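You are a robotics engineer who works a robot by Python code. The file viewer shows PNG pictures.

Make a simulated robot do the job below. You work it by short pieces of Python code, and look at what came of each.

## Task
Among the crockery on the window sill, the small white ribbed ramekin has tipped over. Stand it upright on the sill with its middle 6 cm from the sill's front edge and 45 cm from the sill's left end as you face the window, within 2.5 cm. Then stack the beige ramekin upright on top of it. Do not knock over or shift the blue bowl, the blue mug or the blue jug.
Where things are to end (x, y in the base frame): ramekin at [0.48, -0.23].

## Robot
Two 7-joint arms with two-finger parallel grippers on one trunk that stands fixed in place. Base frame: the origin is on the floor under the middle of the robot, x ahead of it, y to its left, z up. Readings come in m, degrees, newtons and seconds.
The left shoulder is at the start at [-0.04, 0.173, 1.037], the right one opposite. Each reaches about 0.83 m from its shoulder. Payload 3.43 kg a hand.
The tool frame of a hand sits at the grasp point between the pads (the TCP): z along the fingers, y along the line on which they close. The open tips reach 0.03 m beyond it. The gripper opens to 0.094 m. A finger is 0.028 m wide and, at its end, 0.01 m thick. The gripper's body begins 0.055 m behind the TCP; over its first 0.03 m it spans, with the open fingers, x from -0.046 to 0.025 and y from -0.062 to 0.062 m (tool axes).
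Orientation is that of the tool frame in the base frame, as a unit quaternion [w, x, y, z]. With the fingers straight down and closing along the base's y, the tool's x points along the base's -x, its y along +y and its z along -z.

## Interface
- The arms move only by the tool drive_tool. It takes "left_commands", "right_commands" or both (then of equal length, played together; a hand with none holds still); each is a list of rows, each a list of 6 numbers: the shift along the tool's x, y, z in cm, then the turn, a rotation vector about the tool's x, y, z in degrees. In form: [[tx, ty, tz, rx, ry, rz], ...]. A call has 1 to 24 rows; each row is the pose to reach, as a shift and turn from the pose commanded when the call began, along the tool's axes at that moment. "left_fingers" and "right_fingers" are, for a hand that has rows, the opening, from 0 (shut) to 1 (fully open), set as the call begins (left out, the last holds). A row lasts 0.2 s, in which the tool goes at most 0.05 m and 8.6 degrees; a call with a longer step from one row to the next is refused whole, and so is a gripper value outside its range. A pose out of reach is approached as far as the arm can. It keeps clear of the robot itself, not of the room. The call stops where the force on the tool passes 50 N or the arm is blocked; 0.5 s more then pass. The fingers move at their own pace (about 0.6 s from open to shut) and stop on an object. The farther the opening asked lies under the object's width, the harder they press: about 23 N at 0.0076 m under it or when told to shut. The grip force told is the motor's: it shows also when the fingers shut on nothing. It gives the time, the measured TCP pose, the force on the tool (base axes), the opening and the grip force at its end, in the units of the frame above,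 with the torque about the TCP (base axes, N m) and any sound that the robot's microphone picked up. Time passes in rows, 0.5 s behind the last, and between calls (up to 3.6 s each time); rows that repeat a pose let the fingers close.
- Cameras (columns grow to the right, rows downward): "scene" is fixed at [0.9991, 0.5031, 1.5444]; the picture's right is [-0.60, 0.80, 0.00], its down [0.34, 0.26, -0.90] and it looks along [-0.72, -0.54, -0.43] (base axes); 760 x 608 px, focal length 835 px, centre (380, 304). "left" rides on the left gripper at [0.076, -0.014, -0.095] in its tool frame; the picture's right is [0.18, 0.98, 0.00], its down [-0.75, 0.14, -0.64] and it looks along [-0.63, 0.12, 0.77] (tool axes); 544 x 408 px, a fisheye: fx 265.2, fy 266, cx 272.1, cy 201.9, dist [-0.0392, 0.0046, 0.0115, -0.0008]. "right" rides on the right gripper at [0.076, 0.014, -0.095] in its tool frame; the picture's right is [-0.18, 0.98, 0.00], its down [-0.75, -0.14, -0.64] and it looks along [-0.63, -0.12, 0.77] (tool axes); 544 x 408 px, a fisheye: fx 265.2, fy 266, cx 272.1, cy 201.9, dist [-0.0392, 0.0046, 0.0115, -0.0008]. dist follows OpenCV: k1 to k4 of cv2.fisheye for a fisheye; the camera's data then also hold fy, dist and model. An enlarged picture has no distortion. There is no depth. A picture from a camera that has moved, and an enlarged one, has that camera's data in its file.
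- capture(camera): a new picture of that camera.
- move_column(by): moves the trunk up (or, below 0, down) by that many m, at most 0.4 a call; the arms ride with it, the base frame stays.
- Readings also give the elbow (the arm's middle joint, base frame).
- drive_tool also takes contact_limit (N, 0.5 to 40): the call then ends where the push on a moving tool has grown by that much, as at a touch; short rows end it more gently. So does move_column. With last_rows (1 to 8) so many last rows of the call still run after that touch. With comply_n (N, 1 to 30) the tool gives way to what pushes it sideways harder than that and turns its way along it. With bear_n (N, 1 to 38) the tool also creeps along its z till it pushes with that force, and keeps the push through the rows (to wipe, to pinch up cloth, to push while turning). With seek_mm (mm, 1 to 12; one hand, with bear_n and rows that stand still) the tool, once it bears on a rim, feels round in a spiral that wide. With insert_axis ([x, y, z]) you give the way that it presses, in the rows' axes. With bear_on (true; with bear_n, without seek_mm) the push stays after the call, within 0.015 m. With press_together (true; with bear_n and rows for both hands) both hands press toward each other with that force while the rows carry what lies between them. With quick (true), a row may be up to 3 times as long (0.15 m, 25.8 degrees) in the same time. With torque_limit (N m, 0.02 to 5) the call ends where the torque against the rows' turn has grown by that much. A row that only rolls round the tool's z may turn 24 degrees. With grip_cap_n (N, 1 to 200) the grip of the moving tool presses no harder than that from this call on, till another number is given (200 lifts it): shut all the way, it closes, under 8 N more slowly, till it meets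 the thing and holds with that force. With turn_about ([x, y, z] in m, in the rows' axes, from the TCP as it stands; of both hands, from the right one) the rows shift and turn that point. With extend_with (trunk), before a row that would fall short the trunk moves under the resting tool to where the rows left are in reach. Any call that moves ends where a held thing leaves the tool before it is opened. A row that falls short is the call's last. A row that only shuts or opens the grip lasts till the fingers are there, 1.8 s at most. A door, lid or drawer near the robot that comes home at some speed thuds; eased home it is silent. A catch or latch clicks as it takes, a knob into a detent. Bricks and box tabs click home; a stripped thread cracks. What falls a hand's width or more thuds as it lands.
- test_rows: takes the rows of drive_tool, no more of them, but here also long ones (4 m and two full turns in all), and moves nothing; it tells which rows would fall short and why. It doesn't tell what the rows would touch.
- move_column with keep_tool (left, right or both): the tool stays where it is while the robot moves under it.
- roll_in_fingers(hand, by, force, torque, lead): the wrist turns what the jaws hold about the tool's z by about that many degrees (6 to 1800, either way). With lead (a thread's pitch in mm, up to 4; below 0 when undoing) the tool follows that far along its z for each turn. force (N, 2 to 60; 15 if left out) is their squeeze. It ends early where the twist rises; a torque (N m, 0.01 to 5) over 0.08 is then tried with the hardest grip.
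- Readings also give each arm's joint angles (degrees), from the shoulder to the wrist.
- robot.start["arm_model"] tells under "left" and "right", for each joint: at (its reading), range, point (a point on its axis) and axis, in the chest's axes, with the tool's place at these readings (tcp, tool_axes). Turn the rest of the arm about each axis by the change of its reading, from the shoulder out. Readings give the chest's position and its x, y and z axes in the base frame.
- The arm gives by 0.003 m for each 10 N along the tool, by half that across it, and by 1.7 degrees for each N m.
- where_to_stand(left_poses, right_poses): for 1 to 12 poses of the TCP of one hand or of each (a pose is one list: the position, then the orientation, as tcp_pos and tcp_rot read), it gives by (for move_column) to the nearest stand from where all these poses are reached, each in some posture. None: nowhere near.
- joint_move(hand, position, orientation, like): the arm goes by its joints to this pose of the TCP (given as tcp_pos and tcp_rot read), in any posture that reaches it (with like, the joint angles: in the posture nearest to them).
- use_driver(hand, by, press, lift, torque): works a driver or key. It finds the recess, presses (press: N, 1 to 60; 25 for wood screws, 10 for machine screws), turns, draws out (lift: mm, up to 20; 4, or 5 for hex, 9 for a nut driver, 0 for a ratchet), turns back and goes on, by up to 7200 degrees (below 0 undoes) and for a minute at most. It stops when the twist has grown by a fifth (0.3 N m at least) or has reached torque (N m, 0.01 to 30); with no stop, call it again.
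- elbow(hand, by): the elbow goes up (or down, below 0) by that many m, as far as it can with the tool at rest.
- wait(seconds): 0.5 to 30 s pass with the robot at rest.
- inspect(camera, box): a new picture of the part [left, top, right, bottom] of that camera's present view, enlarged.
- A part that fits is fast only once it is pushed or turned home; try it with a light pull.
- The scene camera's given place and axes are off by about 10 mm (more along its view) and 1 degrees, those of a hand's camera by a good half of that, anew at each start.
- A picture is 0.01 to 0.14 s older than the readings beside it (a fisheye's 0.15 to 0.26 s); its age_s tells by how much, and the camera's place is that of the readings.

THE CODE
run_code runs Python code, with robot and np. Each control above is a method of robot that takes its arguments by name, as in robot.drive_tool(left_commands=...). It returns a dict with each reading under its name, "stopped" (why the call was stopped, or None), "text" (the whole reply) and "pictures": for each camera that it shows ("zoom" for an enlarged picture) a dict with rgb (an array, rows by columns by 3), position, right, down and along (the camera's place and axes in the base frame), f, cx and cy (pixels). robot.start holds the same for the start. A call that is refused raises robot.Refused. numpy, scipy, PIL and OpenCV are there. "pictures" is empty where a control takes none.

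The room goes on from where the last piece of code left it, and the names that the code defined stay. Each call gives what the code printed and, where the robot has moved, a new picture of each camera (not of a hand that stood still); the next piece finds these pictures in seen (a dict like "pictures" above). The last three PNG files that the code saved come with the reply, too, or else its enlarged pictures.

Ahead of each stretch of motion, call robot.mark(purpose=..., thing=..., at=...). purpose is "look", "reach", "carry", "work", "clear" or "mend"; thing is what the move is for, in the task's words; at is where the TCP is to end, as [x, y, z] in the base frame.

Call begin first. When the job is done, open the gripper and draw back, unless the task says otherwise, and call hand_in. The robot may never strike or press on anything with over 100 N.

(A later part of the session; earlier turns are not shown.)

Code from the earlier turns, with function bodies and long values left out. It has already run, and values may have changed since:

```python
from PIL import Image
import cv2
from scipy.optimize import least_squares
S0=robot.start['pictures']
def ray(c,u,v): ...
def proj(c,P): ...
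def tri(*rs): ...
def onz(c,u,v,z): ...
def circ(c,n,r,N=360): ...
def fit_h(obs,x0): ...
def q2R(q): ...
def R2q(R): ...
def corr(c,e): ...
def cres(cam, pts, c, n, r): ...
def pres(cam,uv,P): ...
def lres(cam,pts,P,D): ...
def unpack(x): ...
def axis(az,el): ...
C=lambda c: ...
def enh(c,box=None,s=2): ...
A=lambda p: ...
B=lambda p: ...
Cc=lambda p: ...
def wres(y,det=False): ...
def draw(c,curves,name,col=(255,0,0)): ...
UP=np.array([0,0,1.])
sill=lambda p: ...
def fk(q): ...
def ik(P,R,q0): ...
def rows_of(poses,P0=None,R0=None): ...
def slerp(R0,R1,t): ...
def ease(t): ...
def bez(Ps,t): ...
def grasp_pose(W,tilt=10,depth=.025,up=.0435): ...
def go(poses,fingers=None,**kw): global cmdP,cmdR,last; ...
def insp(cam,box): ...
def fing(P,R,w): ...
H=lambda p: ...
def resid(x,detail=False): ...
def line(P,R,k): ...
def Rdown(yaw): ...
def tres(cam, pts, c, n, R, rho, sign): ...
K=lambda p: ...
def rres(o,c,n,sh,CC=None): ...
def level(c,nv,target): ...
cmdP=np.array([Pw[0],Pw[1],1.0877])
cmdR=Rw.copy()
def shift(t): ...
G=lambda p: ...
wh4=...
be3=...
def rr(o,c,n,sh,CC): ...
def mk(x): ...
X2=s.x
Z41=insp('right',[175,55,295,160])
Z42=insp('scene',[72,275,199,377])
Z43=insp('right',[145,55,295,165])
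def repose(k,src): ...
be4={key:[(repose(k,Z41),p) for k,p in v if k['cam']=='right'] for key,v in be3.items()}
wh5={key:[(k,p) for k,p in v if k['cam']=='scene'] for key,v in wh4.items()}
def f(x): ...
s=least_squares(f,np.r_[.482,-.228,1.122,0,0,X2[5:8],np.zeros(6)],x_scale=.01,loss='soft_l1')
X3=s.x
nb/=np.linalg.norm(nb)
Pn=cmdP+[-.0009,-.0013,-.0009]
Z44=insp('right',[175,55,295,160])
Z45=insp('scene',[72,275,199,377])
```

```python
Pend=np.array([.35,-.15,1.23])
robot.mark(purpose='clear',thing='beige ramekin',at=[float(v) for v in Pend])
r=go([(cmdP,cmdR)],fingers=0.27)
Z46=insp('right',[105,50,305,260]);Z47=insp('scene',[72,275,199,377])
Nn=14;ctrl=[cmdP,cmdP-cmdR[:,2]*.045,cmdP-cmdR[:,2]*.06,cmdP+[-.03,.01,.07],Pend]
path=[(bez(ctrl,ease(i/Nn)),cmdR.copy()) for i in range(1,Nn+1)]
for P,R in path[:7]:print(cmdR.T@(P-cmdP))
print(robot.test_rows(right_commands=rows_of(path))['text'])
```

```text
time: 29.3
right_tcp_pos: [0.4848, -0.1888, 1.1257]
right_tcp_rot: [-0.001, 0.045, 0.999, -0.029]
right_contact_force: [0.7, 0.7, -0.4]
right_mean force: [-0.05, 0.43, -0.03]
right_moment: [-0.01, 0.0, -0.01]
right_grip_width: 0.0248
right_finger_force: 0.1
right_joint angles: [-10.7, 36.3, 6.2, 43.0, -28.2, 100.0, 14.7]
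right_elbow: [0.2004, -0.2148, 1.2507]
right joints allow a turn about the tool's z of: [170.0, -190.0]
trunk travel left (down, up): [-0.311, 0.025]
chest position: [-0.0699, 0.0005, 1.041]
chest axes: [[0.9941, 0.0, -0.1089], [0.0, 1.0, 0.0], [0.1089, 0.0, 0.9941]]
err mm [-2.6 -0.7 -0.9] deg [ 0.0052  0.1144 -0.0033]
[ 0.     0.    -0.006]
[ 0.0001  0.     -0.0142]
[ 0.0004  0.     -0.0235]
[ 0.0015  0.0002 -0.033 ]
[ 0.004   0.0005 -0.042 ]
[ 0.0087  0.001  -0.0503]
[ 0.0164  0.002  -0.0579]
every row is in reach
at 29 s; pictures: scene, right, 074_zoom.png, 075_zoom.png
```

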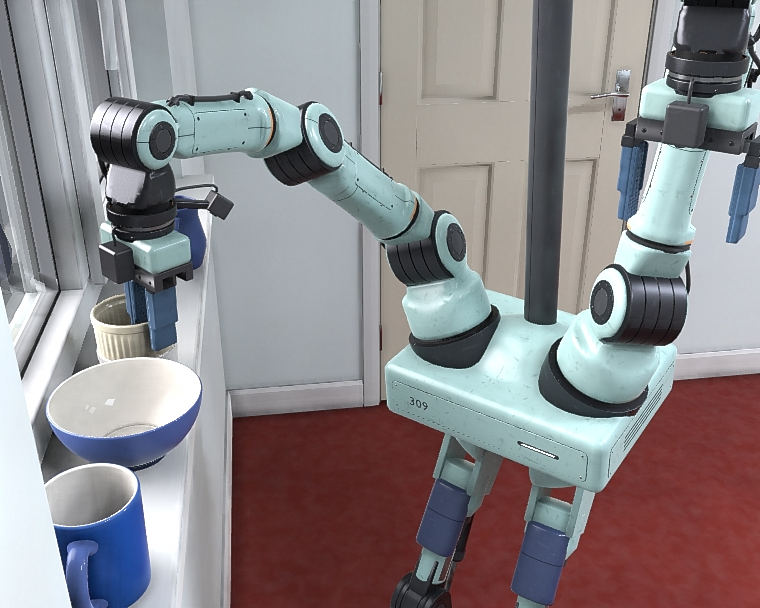

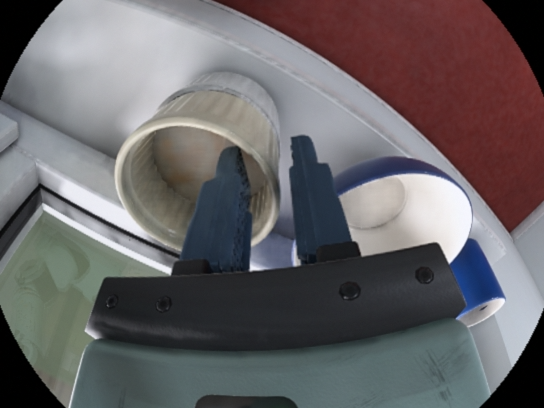

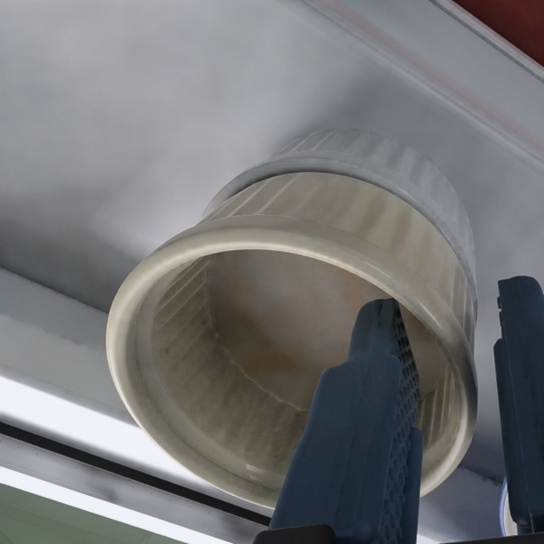

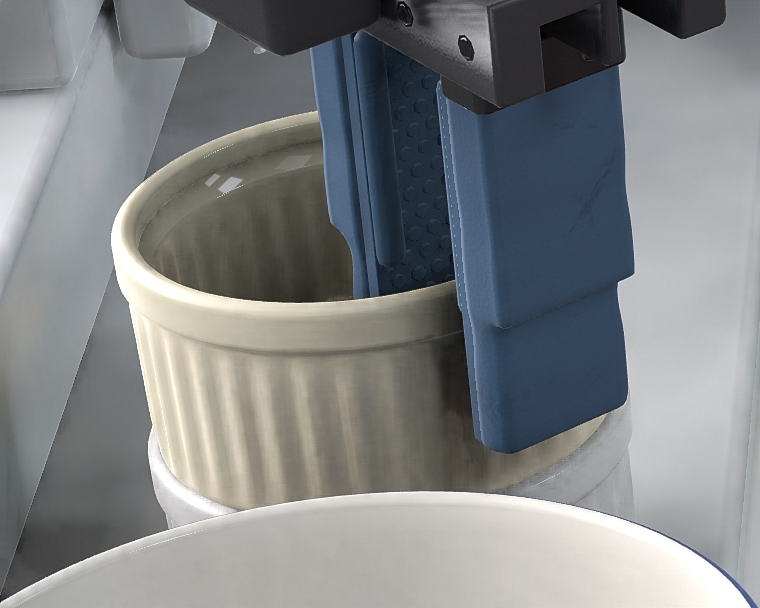

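```python
r=go(path[:6])
Nn=8;P0=cmdP.copy()
r=go([(P0+(Pend-P0)*ease(i/Nn),cmdR.copy()) for i in range(1,Nn+1)],fingers=1)
Z48=insp('scene',[72,275,199,377]);Z49=insp('right',[150,130,310,280])
fin=robot.capture(camera='scene')['pictures']['scene']
a,b=S0['scene']['rgb'][170:,20:240],fin['rgb'][170:,20:240]
Image.fromarray(cv2.resize(np.hstack([a,b,np.clip(cv2.absdiff(a,b).astype(int)*3,0,255).astype(np.uint8)]),None,fx=2,fy=2)).save('a.png')
draw(Z48,[circ([.4821,-.2279,1.0766],UP,.045),circ([.4821,-.2279,1.1222],UP,.045)],'b.png');Image.fromarray(Z49['rgb']).save('c.png')
```

```text
time: 31.0
right_tcp_pos: [0.4773, -0.1849, 1.1772]
right_tcp_rot: [0.0, 0.044, 0.999, -0.029]
right_contact_force: [-0.6, -0.4, -0.3]
right_moment: [0.01, 0.04, 0.01]
right_grip_width: 0.0248
right_finger_force: 0.1
right_joint angles: [-15.0, 42.8, 4.9, 21.3, -30.4, 114.4, 9.7]
right_elbow: [0.2167, -0.1845, 1.2323]
right joints allow a turn about the tool's z of: [160.0, -180.0]
trunk travel left (down, up): [-0.311, 0.025]
chest position: [-0.07, 0.0005, 1.041]
chest axes: [[0.9941, 0.0, -0.1088], [0.0, 1.0, 0.0], [0.1088, 0.0, 0.9941]]
err mm [-1.7018 -1.5209  0.4809] deg [-0.     -0.0033 -0.1144]
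time: 33.1
right_tcp_pos: [0.351, -0.1507, 1.2308]
right_tcp_rot: [0.0, 0.044, 0.999, -0.03]
right_contact_force: [-0.1, -0.1, -0.6]
right_moment: [0.0, -0.02, -0.02]
right_grip_width: 0.0937
right_finger_force: 0.0
right_joint angles: [-21.9, 12.9, 8.0, 65.9, -26.2, 106.3, 27.6]
right_elbow: [0.0901, -0.2358, 1.3288]
right joints allow a turn about the tool's z of: [150.0, -200.0]
trunk travel left (down, up): [-0.311, 0.025]
chest position: [-0.07, 0.0005, 1.041]
chest axes: [[0.9941, 0.0, -0.1088], [0.0, 1.0, 0.0], [0.1088, 0.0, 0.9941]]
err mm [ 1.  -0.7  0.8] deg [ 0.1144 -0.0085 -0.1144]
at 33 s; pictures: scene, right, a.png, b.png, c.png
```

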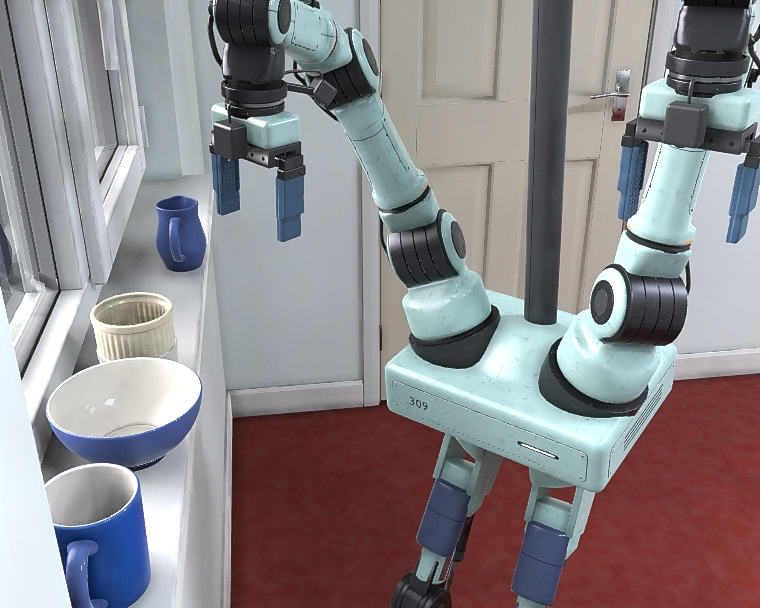

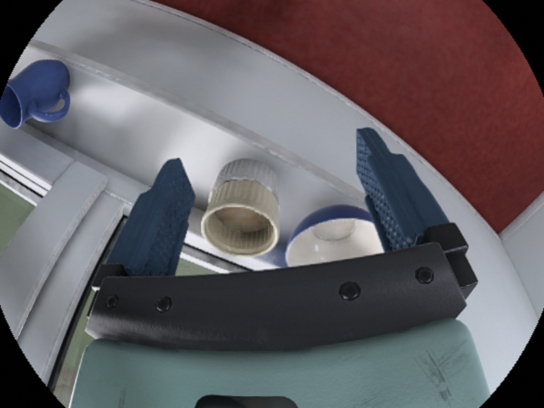

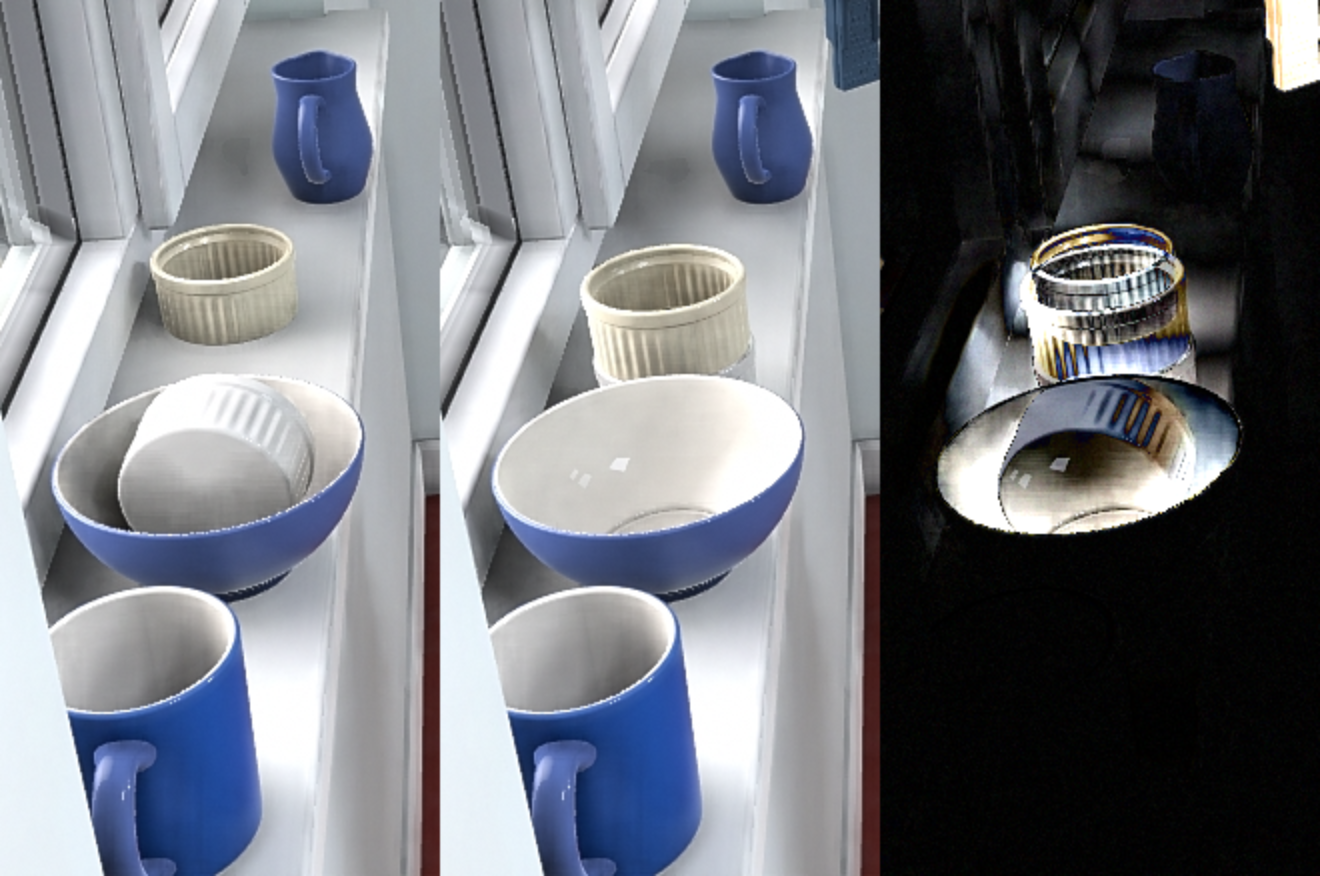

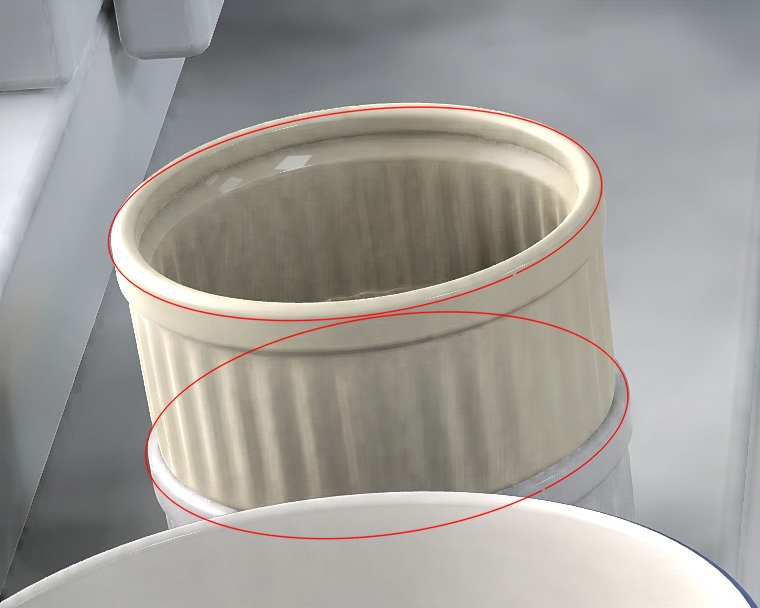

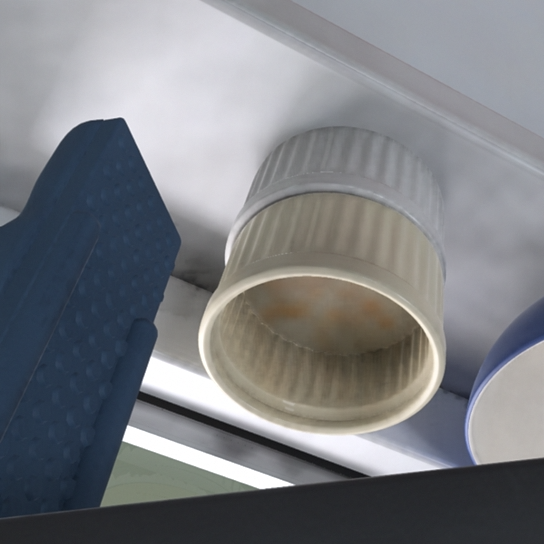

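Request:
hand_in()

```text
Handed in.
```

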